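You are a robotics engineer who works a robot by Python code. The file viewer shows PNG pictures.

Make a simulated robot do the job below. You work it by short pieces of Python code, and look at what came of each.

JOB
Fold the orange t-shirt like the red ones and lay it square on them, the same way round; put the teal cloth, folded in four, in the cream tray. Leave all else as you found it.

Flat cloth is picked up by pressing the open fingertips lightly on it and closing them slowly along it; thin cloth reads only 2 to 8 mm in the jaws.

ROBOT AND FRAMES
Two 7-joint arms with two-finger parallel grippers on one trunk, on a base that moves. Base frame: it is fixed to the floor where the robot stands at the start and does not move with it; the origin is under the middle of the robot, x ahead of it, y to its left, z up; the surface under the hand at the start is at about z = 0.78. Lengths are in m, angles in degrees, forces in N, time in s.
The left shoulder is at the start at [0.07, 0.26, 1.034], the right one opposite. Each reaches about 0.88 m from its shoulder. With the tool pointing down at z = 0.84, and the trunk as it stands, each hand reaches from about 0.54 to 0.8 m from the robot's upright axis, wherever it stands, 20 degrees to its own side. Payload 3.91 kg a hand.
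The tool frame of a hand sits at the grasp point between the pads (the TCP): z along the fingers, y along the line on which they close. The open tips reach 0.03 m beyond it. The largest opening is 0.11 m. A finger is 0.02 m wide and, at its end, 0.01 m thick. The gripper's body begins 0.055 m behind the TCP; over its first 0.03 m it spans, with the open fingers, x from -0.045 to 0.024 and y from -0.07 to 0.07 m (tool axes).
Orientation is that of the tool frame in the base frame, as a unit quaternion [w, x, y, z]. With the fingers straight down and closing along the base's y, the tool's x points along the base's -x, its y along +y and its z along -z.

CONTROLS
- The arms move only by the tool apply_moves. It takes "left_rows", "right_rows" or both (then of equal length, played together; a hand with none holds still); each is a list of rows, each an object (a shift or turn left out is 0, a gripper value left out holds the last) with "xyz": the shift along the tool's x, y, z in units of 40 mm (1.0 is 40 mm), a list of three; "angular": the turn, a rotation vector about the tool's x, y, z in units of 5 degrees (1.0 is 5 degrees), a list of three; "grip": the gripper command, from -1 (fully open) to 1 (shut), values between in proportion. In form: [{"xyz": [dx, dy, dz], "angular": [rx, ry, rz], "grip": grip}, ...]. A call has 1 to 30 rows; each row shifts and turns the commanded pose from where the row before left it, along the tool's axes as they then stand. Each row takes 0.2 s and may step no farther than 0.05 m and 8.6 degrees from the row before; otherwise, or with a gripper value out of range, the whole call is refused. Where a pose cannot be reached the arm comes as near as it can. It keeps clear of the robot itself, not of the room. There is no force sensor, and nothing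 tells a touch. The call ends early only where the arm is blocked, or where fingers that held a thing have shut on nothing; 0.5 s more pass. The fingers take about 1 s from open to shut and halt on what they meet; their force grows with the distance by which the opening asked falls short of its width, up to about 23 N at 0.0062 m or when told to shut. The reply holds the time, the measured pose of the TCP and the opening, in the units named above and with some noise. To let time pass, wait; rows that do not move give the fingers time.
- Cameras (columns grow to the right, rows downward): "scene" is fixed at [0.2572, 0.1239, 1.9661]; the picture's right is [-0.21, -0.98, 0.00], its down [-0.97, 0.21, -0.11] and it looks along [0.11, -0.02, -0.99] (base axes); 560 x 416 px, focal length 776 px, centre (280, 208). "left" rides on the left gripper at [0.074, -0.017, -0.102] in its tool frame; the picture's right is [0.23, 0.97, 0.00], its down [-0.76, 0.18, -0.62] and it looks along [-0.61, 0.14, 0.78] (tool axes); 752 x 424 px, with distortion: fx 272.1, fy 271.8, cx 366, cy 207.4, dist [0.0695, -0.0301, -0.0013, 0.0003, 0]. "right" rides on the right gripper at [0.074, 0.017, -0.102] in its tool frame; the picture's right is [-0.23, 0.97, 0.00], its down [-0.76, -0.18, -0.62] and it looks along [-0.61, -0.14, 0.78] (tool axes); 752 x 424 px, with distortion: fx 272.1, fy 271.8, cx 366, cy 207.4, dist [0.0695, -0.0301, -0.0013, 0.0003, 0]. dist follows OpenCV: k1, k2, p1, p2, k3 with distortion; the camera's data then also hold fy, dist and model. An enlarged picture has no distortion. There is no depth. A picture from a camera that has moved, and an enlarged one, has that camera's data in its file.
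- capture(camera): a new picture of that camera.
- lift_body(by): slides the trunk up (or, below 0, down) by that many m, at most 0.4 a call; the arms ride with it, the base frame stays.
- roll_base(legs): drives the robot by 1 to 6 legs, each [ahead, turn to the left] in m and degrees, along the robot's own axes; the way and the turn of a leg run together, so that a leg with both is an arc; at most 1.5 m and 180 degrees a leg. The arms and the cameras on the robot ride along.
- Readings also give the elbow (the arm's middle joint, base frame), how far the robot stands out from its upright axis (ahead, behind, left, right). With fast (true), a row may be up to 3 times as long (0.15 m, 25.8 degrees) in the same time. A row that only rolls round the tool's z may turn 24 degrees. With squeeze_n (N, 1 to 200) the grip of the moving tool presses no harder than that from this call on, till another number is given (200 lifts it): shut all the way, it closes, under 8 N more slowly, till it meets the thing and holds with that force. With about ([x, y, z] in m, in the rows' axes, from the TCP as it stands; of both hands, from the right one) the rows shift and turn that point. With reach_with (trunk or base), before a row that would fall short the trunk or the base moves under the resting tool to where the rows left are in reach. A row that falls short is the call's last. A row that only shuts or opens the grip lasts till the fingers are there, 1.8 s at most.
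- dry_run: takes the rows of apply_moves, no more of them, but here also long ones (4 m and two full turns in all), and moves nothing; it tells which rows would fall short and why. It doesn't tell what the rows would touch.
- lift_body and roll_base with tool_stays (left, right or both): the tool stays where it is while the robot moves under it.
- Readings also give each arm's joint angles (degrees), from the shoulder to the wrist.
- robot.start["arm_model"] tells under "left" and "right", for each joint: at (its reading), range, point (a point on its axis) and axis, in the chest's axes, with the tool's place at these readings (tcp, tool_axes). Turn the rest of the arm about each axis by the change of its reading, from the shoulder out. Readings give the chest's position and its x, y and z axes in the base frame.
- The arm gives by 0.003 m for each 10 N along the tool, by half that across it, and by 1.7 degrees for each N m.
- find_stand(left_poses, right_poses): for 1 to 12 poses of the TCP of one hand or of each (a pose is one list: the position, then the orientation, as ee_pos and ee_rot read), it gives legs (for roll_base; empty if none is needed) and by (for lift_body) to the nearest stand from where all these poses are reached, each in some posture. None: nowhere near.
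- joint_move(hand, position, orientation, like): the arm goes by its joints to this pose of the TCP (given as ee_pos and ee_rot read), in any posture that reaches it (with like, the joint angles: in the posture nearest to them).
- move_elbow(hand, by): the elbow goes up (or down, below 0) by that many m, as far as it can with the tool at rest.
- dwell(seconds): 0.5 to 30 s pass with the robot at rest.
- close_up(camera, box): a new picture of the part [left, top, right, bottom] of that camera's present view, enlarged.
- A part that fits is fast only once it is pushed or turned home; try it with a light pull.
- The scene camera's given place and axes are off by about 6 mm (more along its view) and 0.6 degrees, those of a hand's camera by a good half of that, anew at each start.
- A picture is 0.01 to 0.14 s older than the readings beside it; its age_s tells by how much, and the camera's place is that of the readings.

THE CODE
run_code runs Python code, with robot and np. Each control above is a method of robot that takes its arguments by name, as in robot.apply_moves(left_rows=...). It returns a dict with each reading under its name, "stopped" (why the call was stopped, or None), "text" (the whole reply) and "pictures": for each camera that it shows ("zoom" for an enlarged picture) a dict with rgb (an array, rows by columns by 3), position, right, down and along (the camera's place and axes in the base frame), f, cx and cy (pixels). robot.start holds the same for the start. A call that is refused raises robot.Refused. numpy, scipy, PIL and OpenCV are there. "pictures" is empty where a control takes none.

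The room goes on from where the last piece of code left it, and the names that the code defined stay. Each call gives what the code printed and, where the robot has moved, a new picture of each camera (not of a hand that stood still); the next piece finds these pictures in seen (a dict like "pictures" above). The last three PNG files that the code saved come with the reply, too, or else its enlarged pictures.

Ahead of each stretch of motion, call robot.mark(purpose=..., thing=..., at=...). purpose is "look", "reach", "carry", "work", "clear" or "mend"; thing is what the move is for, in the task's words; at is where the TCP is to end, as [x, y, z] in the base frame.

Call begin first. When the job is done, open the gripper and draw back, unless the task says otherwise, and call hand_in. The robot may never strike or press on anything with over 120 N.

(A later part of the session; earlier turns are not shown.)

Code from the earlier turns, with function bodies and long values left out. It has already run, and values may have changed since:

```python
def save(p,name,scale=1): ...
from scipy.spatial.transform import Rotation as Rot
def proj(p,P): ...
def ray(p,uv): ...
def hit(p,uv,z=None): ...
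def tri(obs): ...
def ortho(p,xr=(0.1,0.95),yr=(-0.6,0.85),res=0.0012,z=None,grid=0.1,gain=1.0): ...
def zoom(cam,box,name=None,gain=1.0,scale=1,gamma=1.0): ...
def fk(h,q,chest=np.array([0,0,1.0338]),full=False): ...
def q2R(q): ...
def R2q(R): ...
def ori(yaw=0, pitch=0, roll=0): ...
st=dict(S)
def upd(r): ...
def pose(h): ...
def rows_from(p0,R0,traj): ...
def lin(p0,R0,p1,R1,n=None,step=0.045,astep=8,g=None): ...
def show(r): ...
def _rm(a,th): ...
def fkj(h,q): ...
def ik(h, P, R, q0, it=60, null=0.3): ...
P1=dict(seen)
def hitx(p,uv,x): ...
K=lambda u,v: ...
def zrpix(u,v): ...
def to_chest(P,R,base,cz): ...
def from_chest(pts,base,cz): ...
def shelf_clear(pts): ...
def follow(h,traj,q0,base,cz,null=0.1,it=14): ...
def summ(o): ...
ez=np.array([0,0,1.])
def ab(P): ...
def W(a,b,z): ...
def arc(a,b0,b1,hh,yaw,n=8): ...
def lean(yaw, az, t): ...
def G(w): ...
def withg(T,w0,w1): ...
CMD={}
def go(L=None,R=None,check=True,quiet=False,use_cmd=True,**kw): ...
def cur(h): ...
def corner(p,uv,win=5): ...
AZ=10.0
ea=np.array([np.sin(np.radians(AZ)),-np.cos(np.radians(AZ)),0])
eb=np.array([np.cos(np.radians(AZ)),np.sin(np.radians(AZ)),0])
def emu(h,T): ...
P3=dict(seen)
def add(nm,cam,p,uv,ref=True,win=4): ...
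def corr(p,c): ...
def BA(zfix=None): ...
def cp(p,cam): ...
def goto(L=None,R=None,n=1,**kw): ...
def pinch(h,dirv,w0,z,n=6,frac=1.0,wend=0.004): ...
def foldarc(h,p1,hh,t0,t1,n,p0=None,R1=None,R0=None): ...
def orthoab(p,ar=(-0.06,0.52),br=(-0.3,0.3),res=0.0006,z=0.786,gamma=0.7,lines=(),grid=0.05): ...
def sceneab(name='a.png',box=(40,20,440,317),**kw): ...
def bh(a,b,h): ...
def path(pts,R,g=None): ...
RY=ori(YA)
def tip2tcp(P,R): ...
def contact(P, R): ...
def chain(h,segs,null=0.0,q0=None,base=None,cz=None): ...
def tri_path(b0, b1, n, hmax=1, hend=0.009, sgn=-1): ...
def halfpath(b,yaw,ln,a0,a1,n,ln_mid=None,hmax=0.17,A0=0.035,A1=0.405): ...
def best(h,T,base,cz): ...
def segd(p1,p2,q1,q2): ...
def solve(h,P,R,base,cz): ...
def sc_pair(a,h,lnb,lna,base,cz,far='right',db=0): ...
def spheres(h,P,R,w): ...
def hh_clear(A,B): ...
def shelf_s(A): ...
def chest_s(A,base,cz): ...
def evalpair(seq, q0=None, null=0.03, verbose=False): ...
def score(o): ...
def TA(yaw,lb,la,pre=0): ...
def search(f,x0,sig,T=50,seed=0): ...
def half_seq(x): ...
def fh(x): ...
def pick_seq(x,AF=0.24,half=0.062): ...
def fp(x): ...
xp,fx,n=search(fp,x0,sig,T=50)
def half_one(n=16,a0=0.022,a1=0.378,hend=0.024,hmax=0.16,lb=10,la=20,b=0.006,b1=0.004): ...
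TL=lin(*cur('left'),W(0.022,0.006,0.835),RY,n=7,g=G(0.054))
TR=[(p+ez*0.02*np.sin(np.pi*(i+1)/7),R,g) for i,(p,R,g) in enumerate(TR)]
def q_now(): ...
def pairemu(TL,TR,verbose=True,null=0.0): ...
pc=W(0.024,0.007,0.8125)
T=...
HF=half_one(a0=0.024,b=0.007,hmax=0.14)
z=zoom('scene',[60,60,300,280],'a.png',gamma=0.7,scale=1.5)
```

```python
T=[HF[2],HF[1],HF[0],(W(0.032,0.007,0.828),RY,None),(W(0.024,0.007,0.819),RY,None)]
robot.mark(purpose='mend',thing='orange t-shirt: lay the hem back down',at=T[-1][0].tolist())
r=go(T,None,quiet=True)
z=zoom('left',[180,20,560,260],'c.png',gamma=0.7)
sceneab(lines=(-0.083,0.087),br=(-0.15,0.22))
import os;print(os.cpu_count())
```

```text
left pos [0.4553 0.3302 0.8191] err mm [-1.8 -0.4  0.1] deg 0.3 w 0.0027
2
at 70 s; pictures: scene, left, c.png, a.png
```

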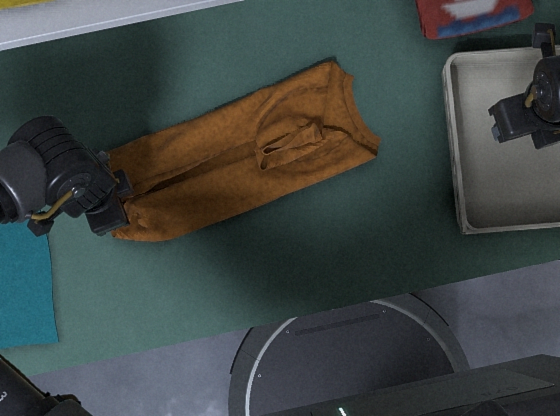

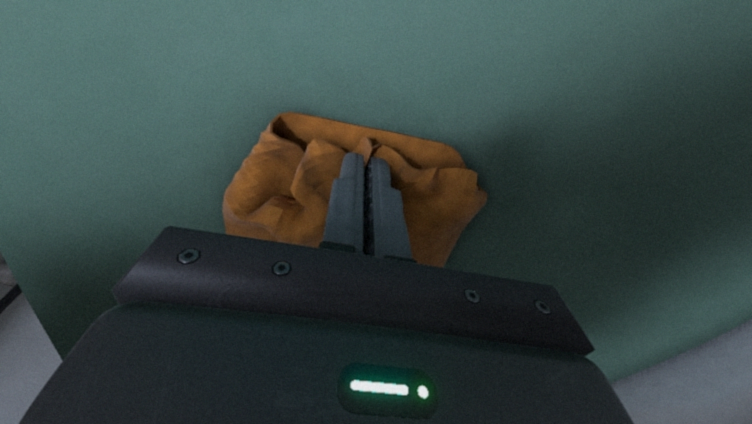

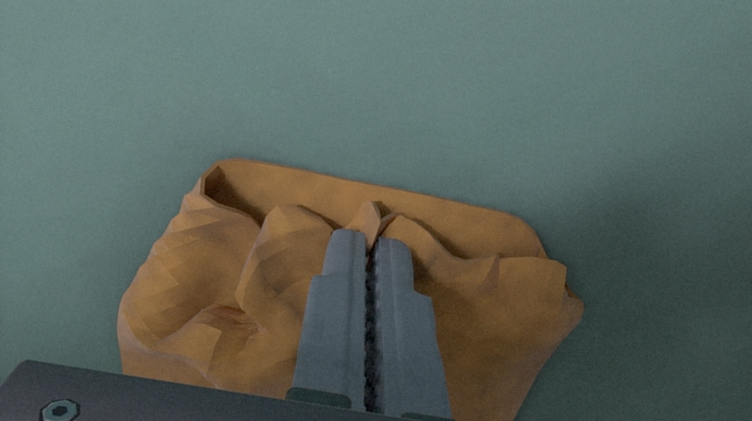

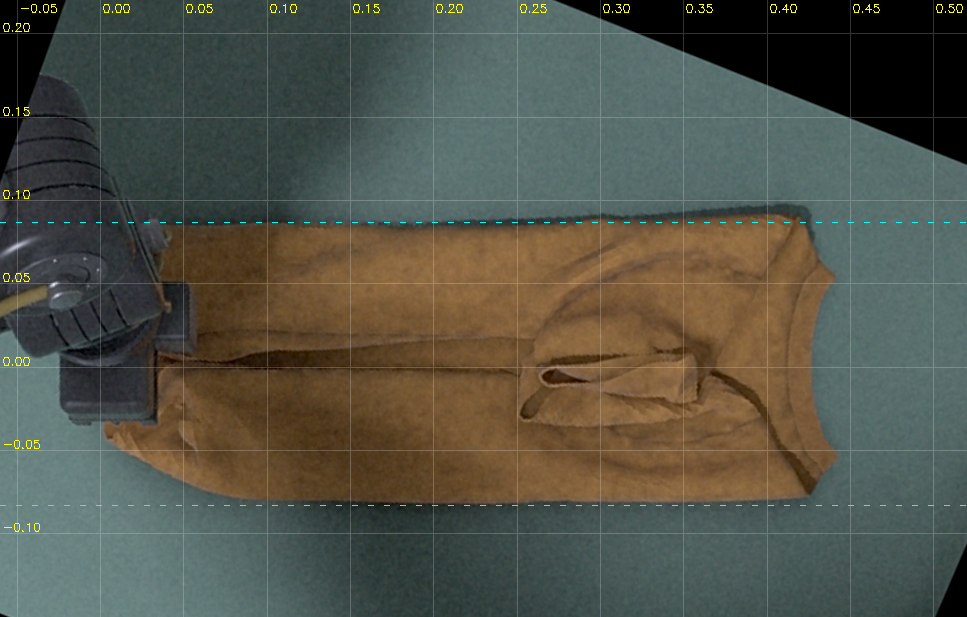

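```python
T=[(W(0.016,0.005,0.820),RY,None),(W(0.009,0.003,0.819),RY,None)]
r=go(T,None,quiet=True)
z=zoom('left',[180,20,560,260],'b.png',gamma=0.7)
pc=W(0.011,0.003,0.8145)
T=[(pc,RY,None)]+[(pc,RY,G(w)) for w in (0.012,0.022,0.032,0.042)]
r=go(T,None,quiet=True)
z=zoom('left',[180,20,560,260],'c.png',gamma=0.7)
sceneab(lines=(-0.083,0.087),br=(-0.15,0.22))
```

```text
left pos [0.4497 0.3437 0.8191] err mm [-0.8 -1.   0.1] deg 0.4 w 0.0027
left pos [0.4495 0.3422 0.8154] err mm [-1.4 -0.5  0.9] deg 0.4 w 0.0412
at 73 s; pictures: scene, left, b.png, c.png, a.png
```

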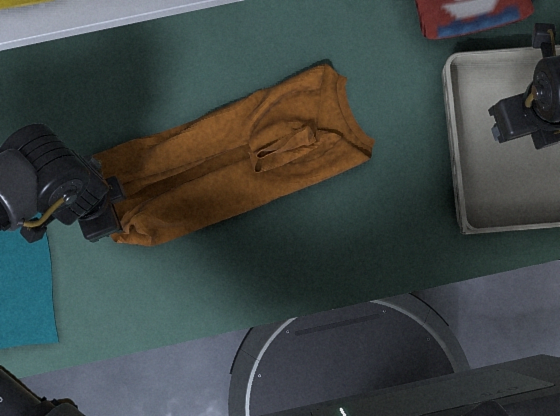

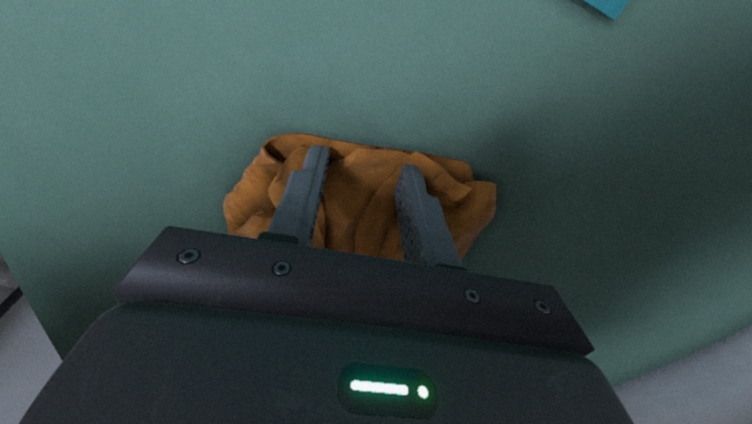

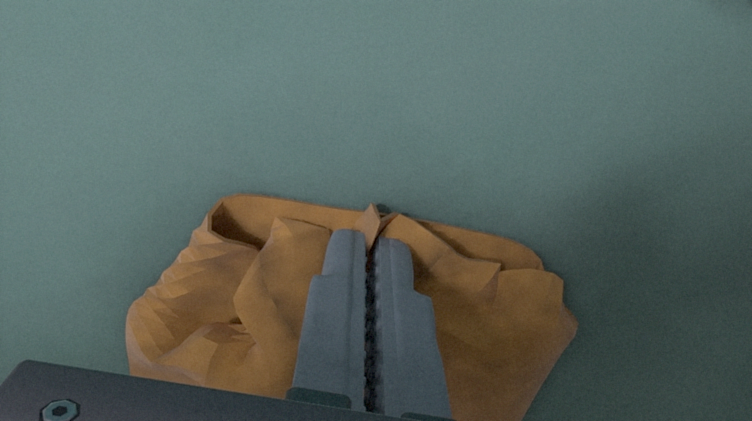

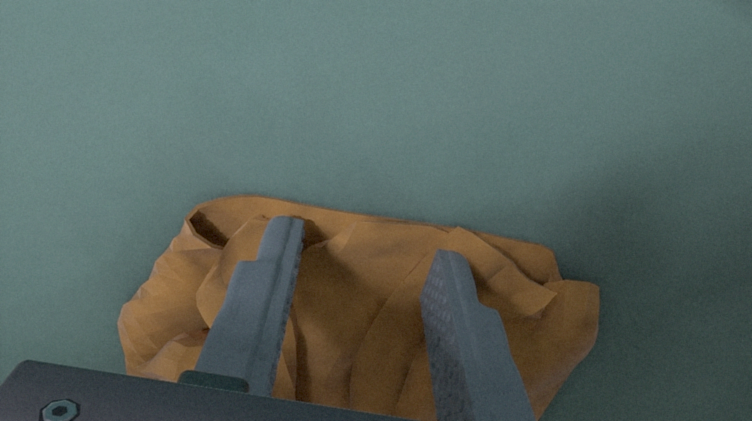

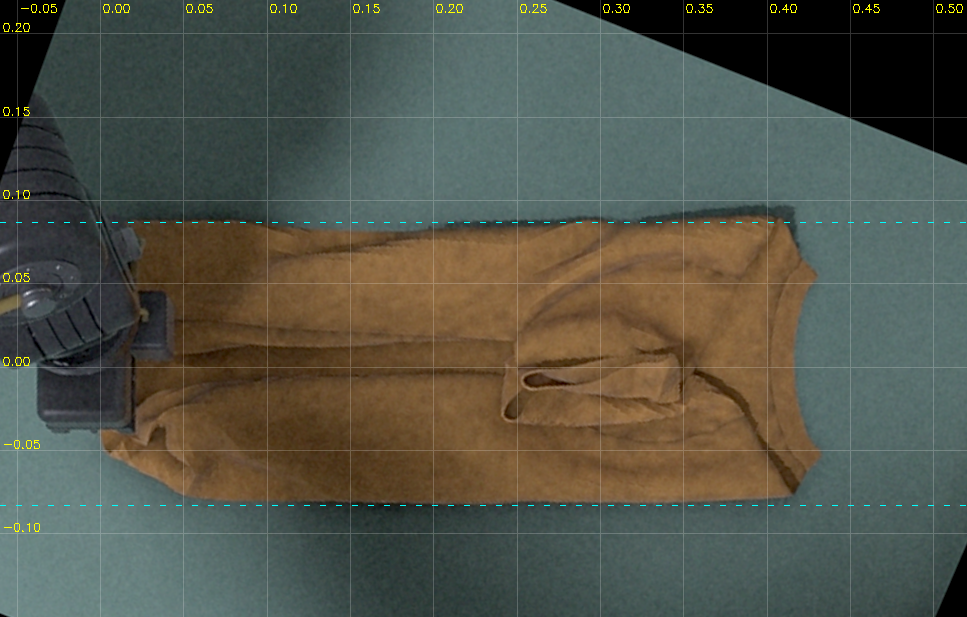

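```python
def half_seq2(x,hm=0.13):
    bx,by,h0,h1,cz,yl,yr,ll,lr,lbm_l,lam_l,lbm_r,lam_r,lbe_l,lae_l,lbe_r,lae_r,dbm=x
    bx=min(bx,0.0);seq=[]
    def Rs(y,l,lb,la,t): return Rot.from_rotvec((-eb*np.radians(la)+ea*np.radians(lb))*t)*lean(y,y,l)
    for a,hh,t,u,hd in [(0.015,0,0,0,h0),(0.125,0.12,0.6,0,h0),(0.20,hm,1,0,h0),(0.20,hm,1,0,h1),(0.29,0.12,1,0.5,h1),(0.39,0.015,1,1,h1)]:
        ps=[]
        for b,y,l,lb,la in((-0.062,AZ+yl,ll,lbm_l+(lbe_l-lbm_l)*u,lam_l+(lae_l-lam_l)*u),(0.07,AZ+yr,lr,lbm_r+(lbe_r-lbm_r)*u,lam_r+(lae_r-lam_r)*u)):
            R=Rs(y,l,lb,la,t)
            if b>0:R=R*Rot.from_euler('z',180,degrees=True)
            ps.append((tip2tcp(W(a,b+dbm*hh/hm,0.783+hh),R),R))
        seq.append((ps[0],ps[1],(bx,by,hd),cz))
    return seq
def score2(o):
    v=np.c_[o[:,[1,5]]/300-3*o[:,[0,4]],o[:,[2,6]]-0.005,o[:,8]+0.015,o[:,[3,7]]].ravel()
    return -np.log(np.exp(-v/0.008).sum())*0.008
def fh2(x):
    pen=np.maximum(np.abs(x[5:17])-30,0).sum()*0.002+max(0,abs(x[17])-0.04)
    return score2(evalpair(half_seq2(x))[0])-pen
x0=[-0.03,-0.13,48,22,1.10,-15,-10,15,0,0,0,5,0,0,5,0,0,-0.02]
sig=[0.02,0.03,4,4,0.03,8,8,8,8,8,8,8,8,8,8,8,8,0.012]
xh,fx,n=search(fh2,x0,sig,T=100);print(xh.round(3).tolist(),fx,n);evalpair(half_seq2(xh),verbose=True);
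```

```text
[-0.08, -0.146, 53.322, 26.782, 1.069, -23.309, 0.558, 26.492, 24.603, 11.528, 15.187, 2.204, -4.192, 20.124, 11.758, 3.437, -27.886, -0.039] 0.010070338996980123 2641
L e0.000 m 19 sh0.288 ch0.234 | R e0.000 m 11 sh0.189 ch0.226 | hh 0.026 [  93   -4 -103   55  -53   12   89] [  92  -10 -125   20  -73   10  -12]
L e0.000 m 26 sh0.265 ch0.242 | R e0.000 m  6 sh0.069 ch0.242 | hh 0.042 [ 98   3 -88  85 -57   2 110] [ 116   16 -118   86  -78    1   20]
L e0.000 m 24 sh0.264 ch0.240 | R e0.000 m  5 sh0.032 ch0.260 | hh 0.055 [ 95   1 -84  93 -53  -6 117] [ 121   27 -118  105  -79   -2   27]
L e0.000 m 22 sh0.264 ch0.242 | R e0.000 m 14 sh0.095 ch0.198 | hh 0.055 [ 95  33 -82 122 -61 -18 138] [ 115   -9 -115   67  -70    7    4]
L e0.000 m 19 sh0.262 ch0.205 | R e0.000 m 21 sh0.066 ch0.241 | hh 0.063 [ 96  17 -87 122 -65 -31 151] [ 114   14 -110   97  -63   -9   13]
L e0.000 m 25 sh0.315 ch0.193 | R e0.000 m 35 sh0.056 ch0.302 | hh 0.069 [ 82   2 -94 106 -54 -49 137] [  99   38 -112  106  -42  -23   -6]
at 73 s; pictures: none, as the robot has not moved
```

```python
p0=cur('left')[0]
T=[(p0+ez*0.012,RY,G(0.044))]+lin(p0+ez*0.012,RY,W(0.02,-0.02,0.885),ori(-35),n=6,g=G(0.04))
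o=pairemu(T,None,verbose=False)
robot.mark(purpose='reach',thing='orange t-shirt, hem corners',at=W(0.015,-0.062,0.815).tolist())
r=go(T,None)
z=zoom('left',[220,0,580,240],'c.png',gamma=0.7,scale=1.4)
sceneab(lines=(-0.083,0.087),br=(-0.15,0.22))
save(orthoab(cp(z,'left'),ar=(-0.06,0.14),br=(-0.11,0.12),res=0.0003,z=0.788,grid=0.02),'b.png')
```

```text
min: err 0.000 margin 13 shelf 0.100 chest 0.227 hh 0.428
left pos [0.4287 0.3294 0.885 ] err mm [-1.1 -0.4  0. ] deg 0.1 w 0.0412
   left q [94.3, 49.6, -113.2, 119.8, -71.2, -7.3, 123.6] elb [0.337, 0.53, 1.23]
   right q [108.9, 36.2, -120.1, 128.5, -66.0, 0.4, -6.5] elb [0.379, -0.462, 1.312]
   base [0.0003, 0.0005, 0.0] chest [0.0001, 0.0, 1.2221] t 75.0
at 75 s; pictures: scene, left, c.png, a.png, b.png
```

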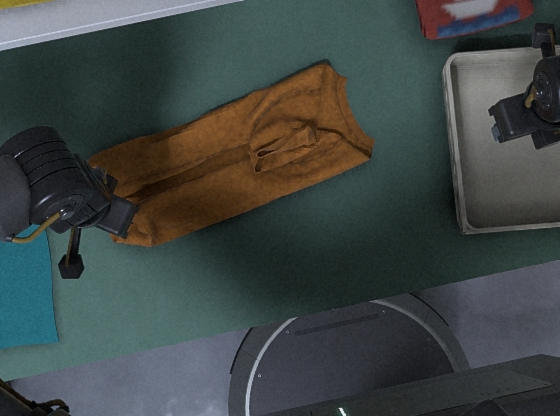

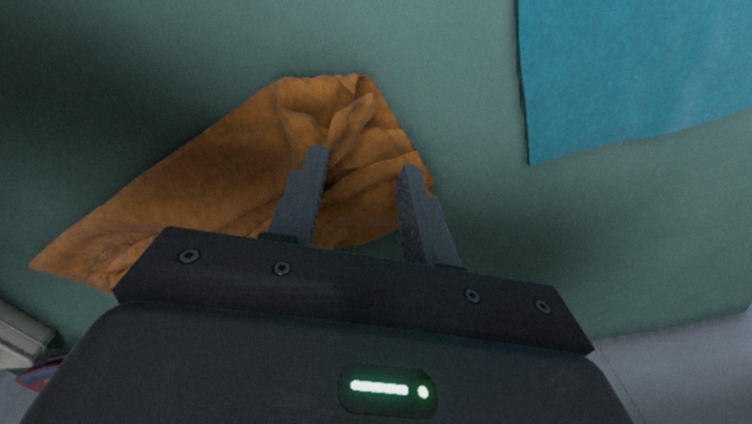

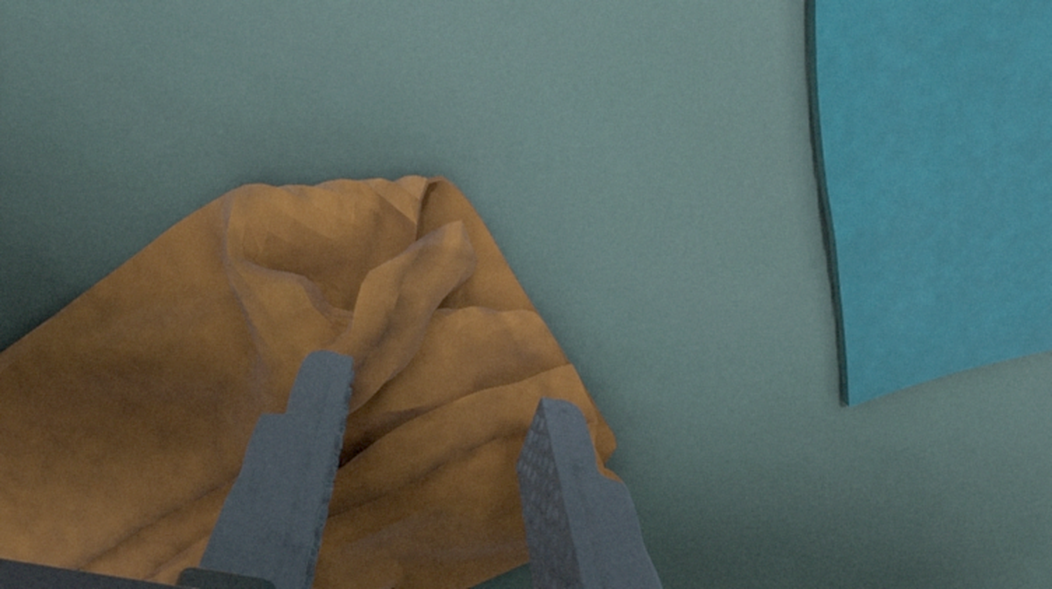

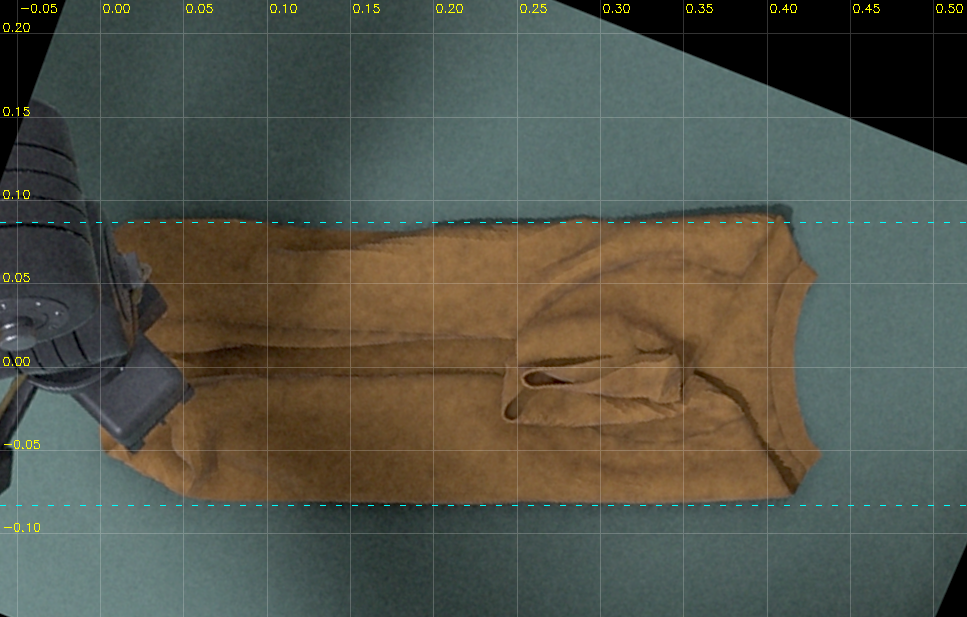

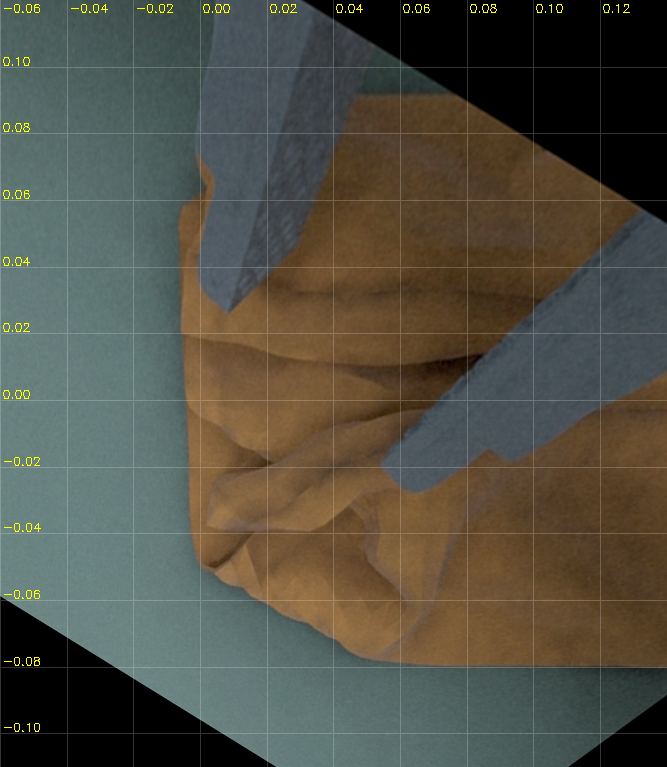

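```python
def fh3(x):
    x=x.copy();x[3]=x[2]
    return fh2(x)
x0=xh.copy();x0[0]=-0.03;x0[1]=-0.16;x0[2]=45
xh1,fx,n=search(fh3,x0,sig,T=100);xh1[3]=xh1[2];print(xh1.round(3).tolist(),fx,n);evalpair(half_seq2(xh1),verbose=True);
```

```text
[-0.049, -0.062, 38.129, 38.129, 0.876, -29.877, 29.94, 29.992, 22.727, 8.947, 16.813, -5.155, -30.001, 12.299, 29.955, -3.824, -29.234, -0.02] 0.03832161283931885 2420
L e0.000 m 24 sh0.298 ch0.254 | R e0.000 m 15 sh0.167 ch0.186 | hh 0.034 [115  22 -97  98 -60  12 116] [ 121   -8 -123   57  -64   26  -23]
L e0.000 m 25 sh0.255 ch0.227 | R e0.000 m 21 sh0.069 ch0.229 | hh 0.068 [122  18 -85 102 -59  15 133] [ 132   23 -107   90  -63   18  -14]
L e0.000 m 29 sh0.251 ch0.213 | R e0.000 m 26 sh0.072 ch0.271 | hh 0.087 [120  13 -81 105 -55   7 142] [ 131   42 -101  106  -58   13  -11]
L e0.000 m 29 sh0.251 ch0.213 | R e0.000 m 25 sh0.073 ch0.271 | hh 0.087 [120  13 -81 105 -55   7 142] [ 131   42 -101  106  -59   13  -11]
L e0.000 m 22 sh0.253 ch0.179 | R e0.000 m 22 sh0.077 ch0.282 | hh 0.090 [117   4 -79 106 -52  -3 150] [ 134   55 -101  113  -62   16  -16]
L e0.000 m 14 sh0.323 ch0.147 | R e0.000 m 23 sh0.171 ch0.316 | hh 0.092 [103  -9 -86 103 -42 -24 146] [ 127   74 -104  121  -60   10  -31]
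at 75 s; pictures: none, as the robot has not moved
```

```python
s0=cp(P1['scene'],'scene');s1=cp(seen['scene'],'scene');s1b=dict(s1);s1b['position']=s1['position']-np.array([0,0,0.189])
print(tri([(s0,(330,392)),(s1b,(343,411))]))
print(st['stands out'])
g=lambda p:np.clip(255*(p['rgb'][290:]/255.)**0.55,0,255).astype(np.uint8)
save(np.vstack([g(P1['scene']),g(seen['scene'])]),'a.png',2.2)
print('table edge',hit(s1,(150,347),0.78),hit(s1,(500,272),0.78))
save(np.clip(255*(P3['right']['rgb']/255.)**0.5,0,255).astype(np.uint8),'b.png',1.4)
```

```text
(array([0.12290031, 0.07202934, 0.89462827]), [0.0006517694893385946, 0.000651769489338595])
[0.52, 0.28, 0.6, 0.54]
table edge [0.22945842 0.31911852 0.78      ] [ 0.23013619 -0.22584821  0.78      ]
at 75 s; pictures: a.png, b.png
```

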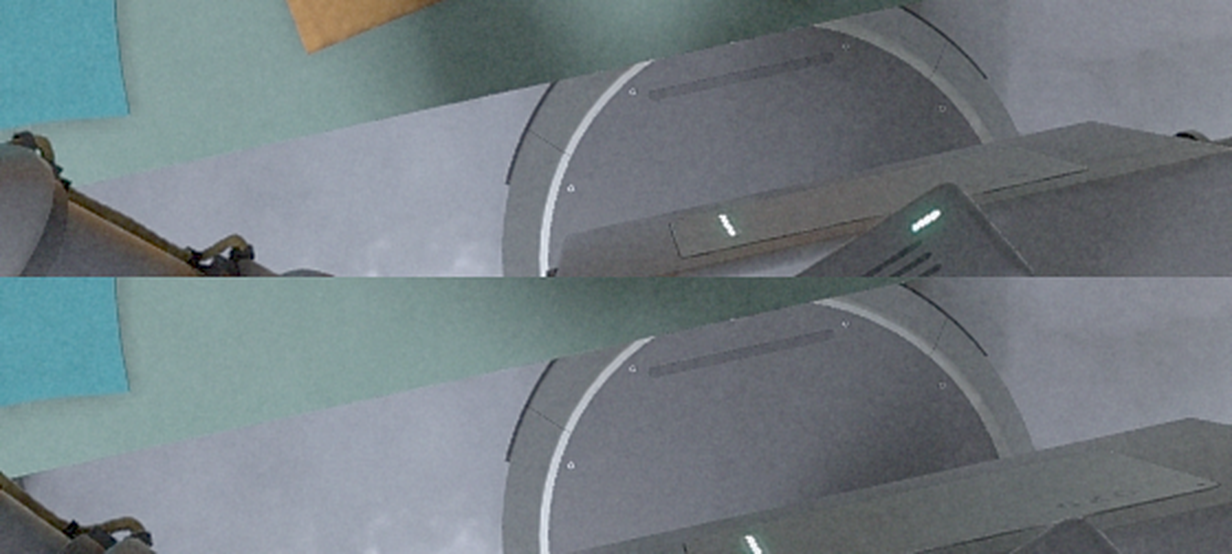

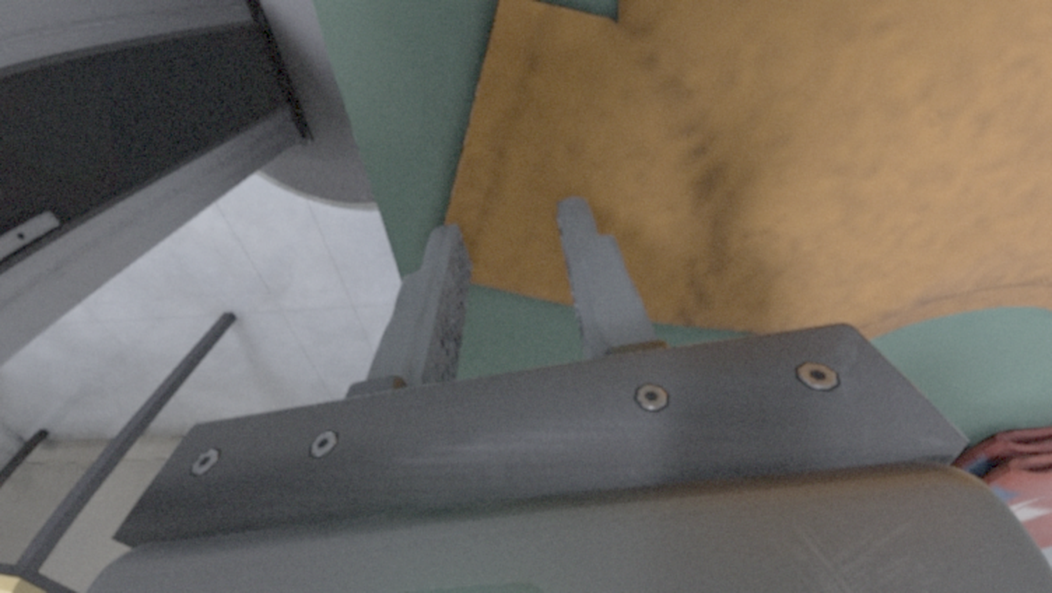

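```python
def arc_end(d,th):
    t=np.radians(th);return d*np.sin(t)/t,d*(1-np.cos(t))/t
def fix4(x):
    x=x.copy();x[3]=x[2];x[4]=max(x[4],0.93);x[0],x[1]=arc_end(min(x[0],-0.05),x[2]);return x
x0=xh1.copy();x0[0]=-0.075;x0[4]=0.94;x0[2]=34
xh2,fx,n=search(lambda x:fh2(fix4(x)),x0,sig,T=60);print(xh2[0],fix4(xh2).round(3).tolist(),fx,n);evalpair(half_seq2(fix4(xh2)),verbose=True)
BX,BY,H0=fix4(xh2)[:3];CZ=fix4(xh2)[4]
def fixp(x):
    x=x.copy();x[0]=BX;x[1]=BY;x[3]=max(x[3],0.93);return x
def fp2(x):
    x=fixp(x);pen=np.maximum(np.abs(x[4:8])-25,0).sum()*0.002+max(0,abs(x[10])-70)*0.002+0.02*abs(x[3]-CZ)+0.0001*abs(x[2]-H0)
    return score2(evalpair(pick_seq(x,AF=0.228))[0])-pen
x0=xp.copy();x0[3]=0.98;x0[2]=28
sigp=[0.0,0.0,4,0.03,8,8,8,8,0.03,0.03,10,0.02,0.03,10,5]
xp2,fx,n=search(fp2,x0,sigp,T=50);print(fixp(xp2).round(3).tolist(),fx,n);evalpair(pick_seq(fixp(xp2),AF=0.228),verbose=True);
```

```text
-0.07491800894216034 [-0.071, -0.02, 31.682, 31.682, 0.93, -29.95, 29.521, 29.959, 23.633, 12.208, 22.42, -2.544, -29.765, 10.976, 30.032, -4.54, -28.441, -0.004] 0.03672757092169193 1452
L e0.000 m 24 sh0.298 ch0.270 | R e0.000 m 15 sh0.157 ch0.198 | hh 0.032 [110  25 -98 106 -60   2 123] [ 116   -8 -121   61  -60   18  -24]
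L e0.000 m 28 sh0.250 ch0.234 | R e0.000 m 27 sh0.072 ch0.238 | hh 0.070 [115  21 -87 109 -56   2 139] [ 126   23 -107   91  -57   11  -18]
L e0.000 m 26 sh0.250 ch0.222 | R e0.000 m 33 sh0.074 ch0.285 | hh 0.085 [112  15 -83 112 -51  -9 146] [ 124   42 -103  105  -51    7  -19]
L e0.000 m 26 sh0.250 ch0.222 | R e0.000 m 32 sh0.075 ch0.286 | hh 0.085 [111  15 -83 112 -51  -9 146] [ 123   42 -102  105  -52    7  -19]
L e0.000 m 21 sh0.247 ch0.195 | R e0.000 m 29 sh0.075 ch0.306 | hh 0.088 [110   4 -82 108 -50 -16 151] [ 125   54 -102  110  -55   12  -26]
L e0.000 m 13 sh0.320 ch0.162 | R e0.000 m 30 sh0.169 ch0.341 | hh 0.091 [ 96 -10 -89 101 -41 -30 144] [ 117   71 -106  114  -51   10  -42]
[-0.071, -0.02, 25.87, 0.954, -24.928, -16.235, 24.949, -3.857, 0.549, 0.124, 65.742, 0.525, 0.209, -32.937, 5.373] 0.005235909267530252 974
L e0.000 m 17 sh0.246 ch0.212 | R e0.000 m 15 sh0.097 ch0.213 | hh 0.074 [112  -1 -97 100 -67  -2 153] [ 117    2 -129   62  -69   45    0]
L e0.000 m 12 sh0.182 ch0.184 | R e0.000 m 17 sh0.065 ch0.226 | hh 0.063 [ 122   -5 -102   88  -72   14  129] [ 119   11 -117   66  -67   39   14]
L e0.000 m  8 sh0.145 ch0.160 | R e0.000 m 21 sh0.038 ch0.242 | hh 0.053 [ 130  -10 -110   79  -76   21  106] [ 119   20 -105   74  -63   25   31]
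L e0.000 m 11 sh0.118 ch0.147 | R e0.000 m 21 sh0.043 ch0.260 | hh 0.042 [ 137  -12 -115   80  -72   16   88] [121  29 -97  93 -63   4  58]
L e0.000 m 16 sh0.103 ch0.148 | R e0.000 m  7 sh0.064 ch0.229 | hh 0.032 [ 140   -7 -115   89  -62    0   73] [ 130   28 -100  111  -77  -16   97]
L e0.000 m 24 sh0.085 ch0.166 | R e0.000 m  3 sh0.080 ch0.166 | hh 0.020 [ 138    1 -114   95  -44  -18   52] [ 150    6 -124  116  -81  -11  138]
L e0.000 m 30 sh0.085 ch0.189 | R e0.000 m  8 sh0.080 ch0.152 | hh 0.020 [ 140   11 -115  106  -53  -22   57] [ 146   -2 -120  105  -76  -12  130]
L e0.000 m 22 sh0.085 ch0.197 | R e0.000 m 13 sh0.080 ch0.141 | hh 0.020 [ 143   22 -117  116  -62  -24   64] [ 144  -10 -115   94  -71  -13  122]
at 75 s; pictures: none, as the robot has not moved
```

```python
XH=fix4(xh2)
RLh=lean(AZ-30,AZ-30,28);RRh=lean(AZ+29,AZ+29,24)*Rot.from_euler('z',180,degrees=True)
def arcposes(b0,d,th,n=6):
    out=[]
    for t in np.linspace(0,1,n+1)[1:]:
        dx,dy=arc_end(d*t,th*t) if abs(th)>1e-6 else (d*t,0)
        v=Rot.from_euler('z',b0[2],degrees=True).apply([dx,dy,0]);out.append((b0[0]+v[0],b0[1]+v[1],b0[2]+th*t))
    return out
def mk(TL,TR,b,cz):
    n=max(len(TL),len(TR));return [(TL[min(i,len(TL)-1)],TR[min(i,len(TR)-1)],b,cz) for i in range(n)]
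b0=tuple(st['robot x, y, heading']);cz0=st['chest position'][2]
Lc=cur('left');Rc=cur('right')
Lh=(tip2tcp(W(0.018,-0.05,0.83),RLh),RLh);Rh=(tip2tcp(W(0.014,0.07,0.83),RRh),RRh)
Rmid=lean(AZ+10,AZ+10,15)*Rot.from_euler('z',180,degrees=True)
TR1=lin(*Rc,[0.47,-0.04,0.91],Rmid,n=6)
for order in ('trunk first','base first'):
    seq=mk([Lc],TR1,b0,cz0);R1p=TR1[-1]
    bs=arcposes(b0,-0.075,32)
    if order=='trunk first':
        seq+=[(Lc,R1p,b0,c) for c in np.linspace(cz0,0.93,5)[1:]]+[(Lc,R1p,b,0.93) for b in bs]
    else:
        seq+=[(Lc,R1p,b,cz0) for b in bs]+[(Lc,R1p,bs[-1],c) for c in np.linspace(cz0,0.93,5)[1:]]
    seq+=mk(lin(*Lc,*Lh,n=5),lin(*R1p[:2],*Rh,n=9),bs[-1],0.93)
    print(order);evalpair(seq,q0=q_now(),null=0.0,verbose=True)
```

```text
trunk first
L e0.000 m 13 sh0.121 ch0.242 | R e0.000 m 17 sh0.102 ch0.220 | hh 0.394 [  94   49 -113  120  -71   -7  123] [ 107   31 -119  127  -65   -2   -5]
L e0.000 m 13 sh0.121 ch0.242 | R e0.000 m 19 sh0.090 ch0.218 | hh 0.360 [  94   49 -113  120  -71   -7  123] [ 105   25 -118  125  -64   -5   -4]
L e0.000 m 13 sh0.121 ch0.242 | R e0.000 m 20 sh0.078 ch0.219 | hh 0.327 [  94   49 -113  120  -71   -7  123] [ 104   20 -117  123  -64   -8   -3]
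L e0.000 m 13 sh0.121 ch0.242 | R e0.000 m 21 sh0.068 ch0.219 | hh 0.294 [  94   49 -113  120  -71   -7  123] [ 102   15 -116  120  -63  -11   -3]
L e0.000 m 13 sh0.121 ch0.242 | R e0.000 m 21 sh0.062 ch0.220 | hh 0.261 [  94   49 -113  120  -71   -7  123] [ 101   10 -116  116  -63  -13   -4]
L e0.000 m 13 sh0.121 ch0.242 | R e0.000 m 22 sh0.059 ch0.221 | hh 0.229 [  94   49 -113  120  -71   -7  123] [ 100    5 -116  112  -62  -15   -6]
L e0.000 m  7 sh0.121 ch0.242 | R e0.000 m 19 sh0.072 ch0.221 | hh 0.229 [ 104   51 -110  124  -77    2  127] [ 108    7 -110  116  -65   -6   -3]
L e0.000 m  1 sh0.121 ch0.242 | R e0.000 m 16 sh0.093 ch0.221 | hh 0.229 [ 113   51 -107  126  -83   13  129] [ 117    9 -105  117  -68    4   -2]
L e0.000 m  0 sh0.121 ch0.242 | R e0.000 m 14 sh0.115 ch0.206 | hh 0.229 [ 127   49 -110  124  -84   24  127] [ 124   10 -101  114  -70   14   -4]
L e0.000 m  0 sh0.121 ch0.242 | R e0.000 m 11 sh0.115 ch0.195 | hh 0.229 [ 141   45 -117  119  -84   35  122] [132  11 -98 108 -73  24  -9]
L e0.000 m  3 sh0.121 ch0.261 | R e0.000 m  9 sh0.115 ch0.201 | hh 0.229 [ 136   37 -117  111  -81   35  117] [132  16 -99 111 -75  24  -7]
L e0.000 m  5 sh0.121 ch0.245 | R e0.000 m  7 sh0.115 ch0.206 | hh 0.229 [ 133   28 -117  101  -79   36  112] [ 133   22 -101  114  -77   23   -6]
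L e0.000 m  6 sh0.121 ch0.223 | R e0.000 m  5 sh0.115 ch0.212 | hh 0.229 [ 131   20 -117   91  -78   37  106] [ 134   27 -102  117  -79   23   -4]
L e0.000 m  7 sh0.121 ch0.203 | R e0.000 m  3 sh0.105 ch0.216 | hh 0.229 [ 129   10 -119   80  -77   41   99] [ 135   33 -103  120  -81   23   -3]
L e0.000 m  8 sh0.121 ch0.184 | R e0.000 m  1 sh0.095 ch0.221 | hh 0.229 [ 127    0 -123   67  -76   46   90] [ 137   38 -105  123  -83   24   -2]
L e0.000 m  9 sh0.121 ch0.170 | R e0.000 m  0 sh0.090 ch0.223 | hh 0.229 [ 125  -13 -132   50  -75   58   81] [ 141   44 -109  125  -84   24   -1]
L e0.000 m  6 sh0.145 ch0.188 | R e0.000 m  3 sh0.082 ch0.228 | hh 0.194 [ 122   -3 -114   61  -78   40   89] [ 138   38 -109  121  -81   21    0]
L e0.000 m  9 sh0.171 ch0.206 | R e0.000 m  5 sh0.077 ch0.233 | hh 0.160 [ 120    5 -105   73  -75   30   99] [ 135   33 -109  116  -79   19   -1]
L e0.000 m 12 sh0.198 ch0.224 | R e0.000 m  7 sh0.076 ch0.236 | hh 0.129 [ 118   12 -100   83  -72   23  108] [ 132   27 -109  111  -77   17   -3]
L e0.000 m 15 sh0.226 ch0.240 | R e0.000 m  9 sh0.078 ch0.230 | hh 0.102 [116  17 -97  91 -69  16 115] [ 130   22 -109  104  -75   16   -5]
L e0.000 m 19 sh0.255 ch0.255 | R e0.000 m 10 sh0.084 ch0.219 | hh 0.083 [114  22 -95  99 -65   9 121] [ 127   17 -110   97  -74   15   -9]
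L e0.000 m 19 sh0.255 ch0.255 | R e0.000 m 12 sh0.094 ch0.210 | hh 0.062 [114  22 -95  99 -65   9 121] [ 125   11 -111   89  -72   14  -13]
L e0.000 m 19 sh0.255 ch0.255 | R e0.000 m 14 sh0.109 ch0.201 | hh 0.036 [114  22 -95  99 -65   9 121] [ 123    5 -112   80  -70   15  -17]
L e0.000 m 19 sh0.255 ch0.255 | R e0.000 m 16 sh0.129 ch0.194 | hh 0.016 [114  22 -95  99 -65   9 121] [ 121   -1 -114   69  -68   17  -22]
L e0.000 m 19 sh0.255 ch0.255 | R e0.000 m 15 sh0.139 ch0.190 | hh 0.016 [114  22 -95  99 -65   9 121] [ 119   -8 -117   56  -66   20  -28]
base first
L e0.000 m 13 sh0.121 ch0.242 | R e0.000 m 17 sh0.102 ch0.220 | hh 0.394 [  94   49 -113  120  -71   -7  123] [ 107   31 -119  127  -65   -2   -5]
L e0.000 m 13 sh0.121 ch0.242 | R e0.000 m 19 sh0.090 ch0.218 | hh 0.360 [  94   49 -113  120  -71   -7  123] [ 105   25 -118  125  -64   -5   -4]
L e0.000 m 13 sh0.121 ch0.242 | R e0.000 m 20 sh0.078 ch0.219 | hh 0.327 [  94   49 -113  120  -71   -7  123] [ 104   20 -117  123  -64   -8   -3]
L e0.000 m 13 sh0.121 ch0.242 | R e0.000 m 21 sh0.068 ch0.219 | hh 0.294 [  94   49 -113  120  -71   -7  123] [ 102   15 -116  120  -63  -11   -3]
L e0.000 m 13 sh0.121 ch0.242 | R e0.000 m 21 sh0.062 ch0.220 | hh 0.261 [  94   49 -113  120  -71   -7  123] [ 101   10 -116  116  -63  -13   -4]
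L e0.000 m 13 sh0.121 ch0.242 | R e0.000 m 22 sh0.059 ch0.221 | hh 0.229 [  94   49 -113  120  -71   -7  123] [ 100    5 -116  112  -62  -15   -6]
L e0.000 m 13 sh0.121 ch0.265 | R e0.000 m 22 sh0.048 ch0.227 | hh 0.229 [  94   41 -112  111  -71   -4  119] [ 100   11 -117  115  -62  -16   -3]
L e0.000 m 14 sh0.121 ch0.285 | R e0.000 m 21 sh0.038 ch0.228 | hh 0.229 [  93   32 -111  102  -70   -1  114] [ 101   17 -118  118  -63  -17   -1]
L e0.000 m 14 sh0.121 ch0.283 | R e0.000 m 21 sh0.028 ch0.226 | hh 0.229 [  93   23 -111   93  -70    2  108] [ 102   23 -120  121  -63  -18    0]
L e0.000 m 14 sh0.121 ch0.266 | R e0.000 m 20 sh0.020 ch0.223 | hh 0.229 [  93   14 -112   82  -70    6  102] [ 102   29 -122  124  -63  -20    2]
L e0.000 m 15 sh0.121 ch0.248 | R e0.000 m 18 sh0.012 ch0.222 | hh 0.229 [  92    5 -113   69  -69   10   94] [ 103   36 -124  126  -64  -21    3]
L e0.000 m 15 sh0.121 ch0.231 | R e0.000 m 15 sh0.006 ch0.222 | hh 0.229 [  92   -7 -116   53  -69   17   86] [ 104   42 -125  129  -64  -22    4]
L e0.000 m 10 sh0.121 ch0.230 | R e0.000 m 11 sh0.020 ch0.222 | hh 0.229 [  99   -5 -113   58  -74   20   87] [ 115   43 -123  133  -69  -11    8]
L e0.000 m  5 sh0.121 ch0.221 | R e0.000 m 10 sh0.042 ch0.222 | hh 0.229 [ 106   -5 -111   57  -79   26   85] [ 126   44 -119  134  -73    1    8]
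L e0.000 m  0 sh0.121 ch0.202 | R e0.000 m  8 sh0.069 ch0.222 | hh 0.229 [ 114   -8 -114   52  -84   35   80] [ 136   44 -116  132  -76   14    5]
L e0.000 m  0 sh0.121 ch0.173 | R e0.000 m  4 sh0.097 ch0.223 | hh 0.229 [ 123  -14 -129   44  -84   55   73] [ 144   43 -114  125  -80   25    0]
L e0.000 m  0 sh0.145 ch0.193 | R e0.000 m  6 sh0.089 ch0.226 | hh 0.194 [ 120   -3 -109   58  -84   36   86] [ 140   37 -113  121  -78   22    0]
L e0.000 m  3 sh0.171 ch0.211 | R e0.000 m  9 sh0.085 ch0.229 | hh 0.160 [ 118    5 -100   71  -81   26   97] [ 137   32 -113  117  -75   20   -1]
L e0.000 m  7 sh0.198 ch0.229 | R e0.000 m 10 sh0.083 ch0.232 | hh 0.129 [115  12 -95  81 -77  20 106] [ 134   27 -113  111  -74   18   -2]
L e0.000 m 10 sh0.226 ch0.246 | R e0.000 m 12 sh0.084 ch0.226 | hh 0.102 [113  17 -91  90 -74  13 113] [ 132   21 -113  105  -72   17   -5]
L e0.000 m 14 sh0.255 ch0.261 | R e0.000 m 14 sh0.090 ch0.215 | hh 0.083 [110  22 -89  98 -70   7 120] [ 129   16 -113   98  -70   16   -8]
L e0.000 m 14 sh0.255 ch0.261 | R e0.000 m 15 sh0.099 ch0.205 | hh 0.062 [110  22 -89  98 -70   7 120] [ 127   10 -114   90  -69   16  -11]
L e0.000 m 14 sh0.255 ch0.261 | R e0.000 m 17 sh0.112 ch0.197 | hh 0.036 [110  22 -89  98 -70   7 120] [ 125    5 -115   81  -67   17  -16]
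L e0.000 m 14 sh0.255 ch0.261 | R e0.000 m 19 sh0.131 ch0.191 | hh 0.016 [110  22 -89  98 -70   7 120] [ 123   -2 -117   70  -65   19  -20]
L e0.000 m 14 sh0.255 ch0.261 | R e0.000 m 14 sh0.139 ch0.187 | hh 0.016 [110  22 -89  98 -70   7 120] [ 120   -9 -120   58  -63   22  -26]
at 75 s; pictures: none, as the robot has not moved
```

```python
RLm=lean(AZ-35,AZ-35,14)
TL1=lin(*cur('left'),W(0.02,-0.035,0.875),RLm,n=7,g=G(0.042))
TR1=lin(*cur('right'),[0.48,0.0,0.90],Rmid,n=7,g=G(0.042))
bs=arcposes(b0,-0.075,32)
seq=mk(TL1,TR1,b0,cz0)+[(TL1[-1],TR1[-1],b0,c) for c in np.linspace(cz0,0.93,5)[1:]]+[(TL1[-1],TR1[-1],b,0.93) for b in bs]
o,_=evalpair(seq,q0=q_now(),null=0.0);print('err %.3f margin %.0f shelf %.3f chest %.3f hh %.3f'%(o[:,[0,4]].max(),o[:,[1,5]].min(),o[:,[2,6]].min(),o[:,[3,7]].min(),o[:,8].min()))
if o[:,[0,4]].max()<0.002 and o[:,[2,6]].min()>0.04:
    robot.mark(purpose='reach',thing='orange t-shirt, both hem corners',at=Rh[0].tolist())
    r=go(TL1,TR1)
    r=upd(robot.lift_body(by=0.93-st['chest position'][2],tool_stays='both'));show(r);CMD.clear()
```

```text
err 0.000 margin 0 shelf 0.059 chest 0.185 hh 0.197
left pos [0.4144 0.3273 0.8749] err mm [-0.6  0.1 -0.1] deg 0.4 w 0.0412
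right pos [0.4791 0.0013 0.9014] err mm [-0.9  1.3  1.4] deg 0.3 w 0.043
   left q [89.8, 58.4, -113.0, 129.0, -60.6, -23.4, 129.7] elb [0.292, 0.568, 1.212]
   right q [98.3, -0.6, -115.5, 104.6, -61.6, -13.3, -6.2] elb [0.446, -0.228, 1.266]
   base [0.0003, 0.0005, 0.0] chest [0.0002, 0.0007, 1.2243] t 76.9
None | t 81.9
left [0.4144, 0.3271, 0.8761] [0.118, 0.214, 0.969, -0.028] w 0.0412 q [135.0, 56.9, -101.6, 132.1, -84.0, 25.1, 141.7] elb [0.239, 0.56, 1.0891]
right [0.4797, 0.0005, 0.9022] [-0.023, 0.976, 0.17, 0.131] w 0.043 q [129.5, 4.7, -97.3, 101.7, -74.2, 22.6, -9.4] elb [0.365, -0.261, 1.168]
base [0.0003, 0.0005, 0.0] chest [0.0002, 0.0002, 0.9294]
at 82 s; pictures: scene, right, left
```

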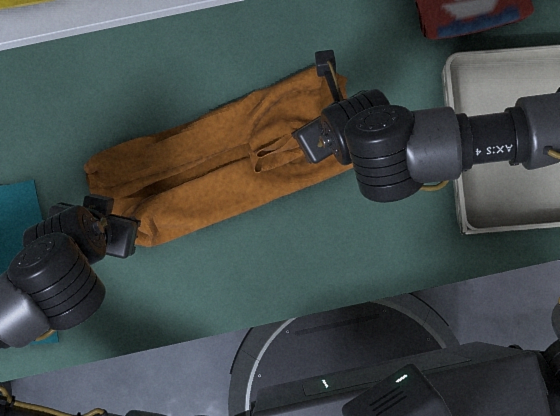

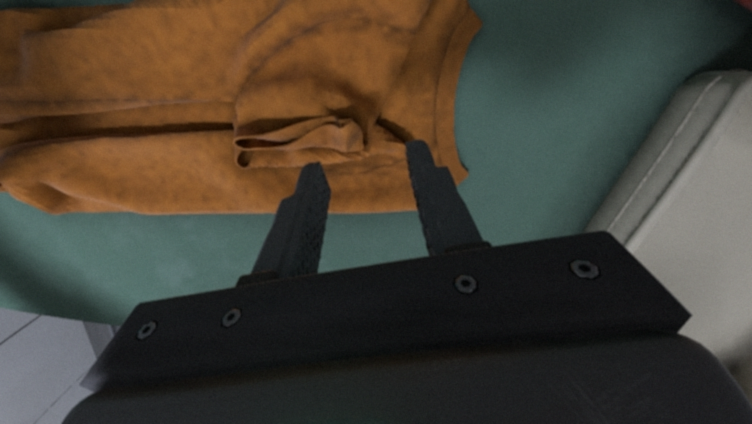

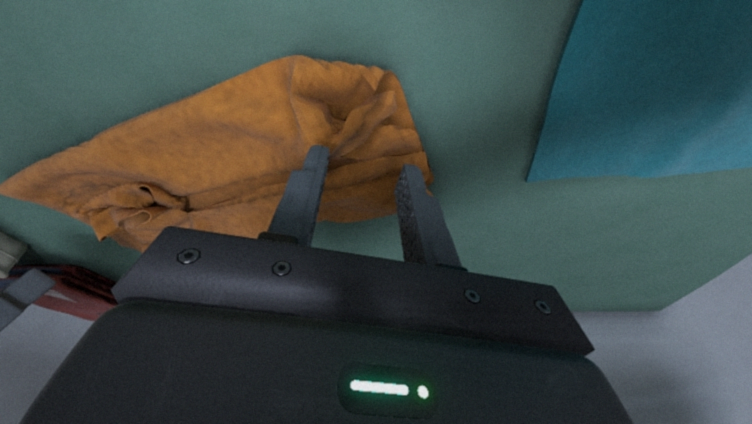

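```python
r=upd(robot.roll_base(legs=[[-0.075,32]],tool_stays='both'));show(r);CMD.clear()
sceneab(lines=(-0.083,0.087),br=(-0.15,0.22))
```

```text
None | t 87.2
left [0.4152, 0.3237, 0.8749] [0.118, 0.218, 0.968, -0.03] w 0.0412 q [120.6, 7.0, -105.4, 75.7, -71.3, 29.4, 106.6] elb [0.123, 0.425, 1.115]
right [0.4784, -0.0028, 0.9009] [-0.024, 0.976, 0.169, 0.133] w 0.043 q [135.3, 38.5, -106.4, 120.0, -84.2, 21.0, 0.3] elb [0.429, -0.266, 1.147]
base [-0.0753, -0.0191, 31.8] chest [-0.0721, -0.0205, 0.9294]
at 87 s; pictures: scene, right, left, a.png
```

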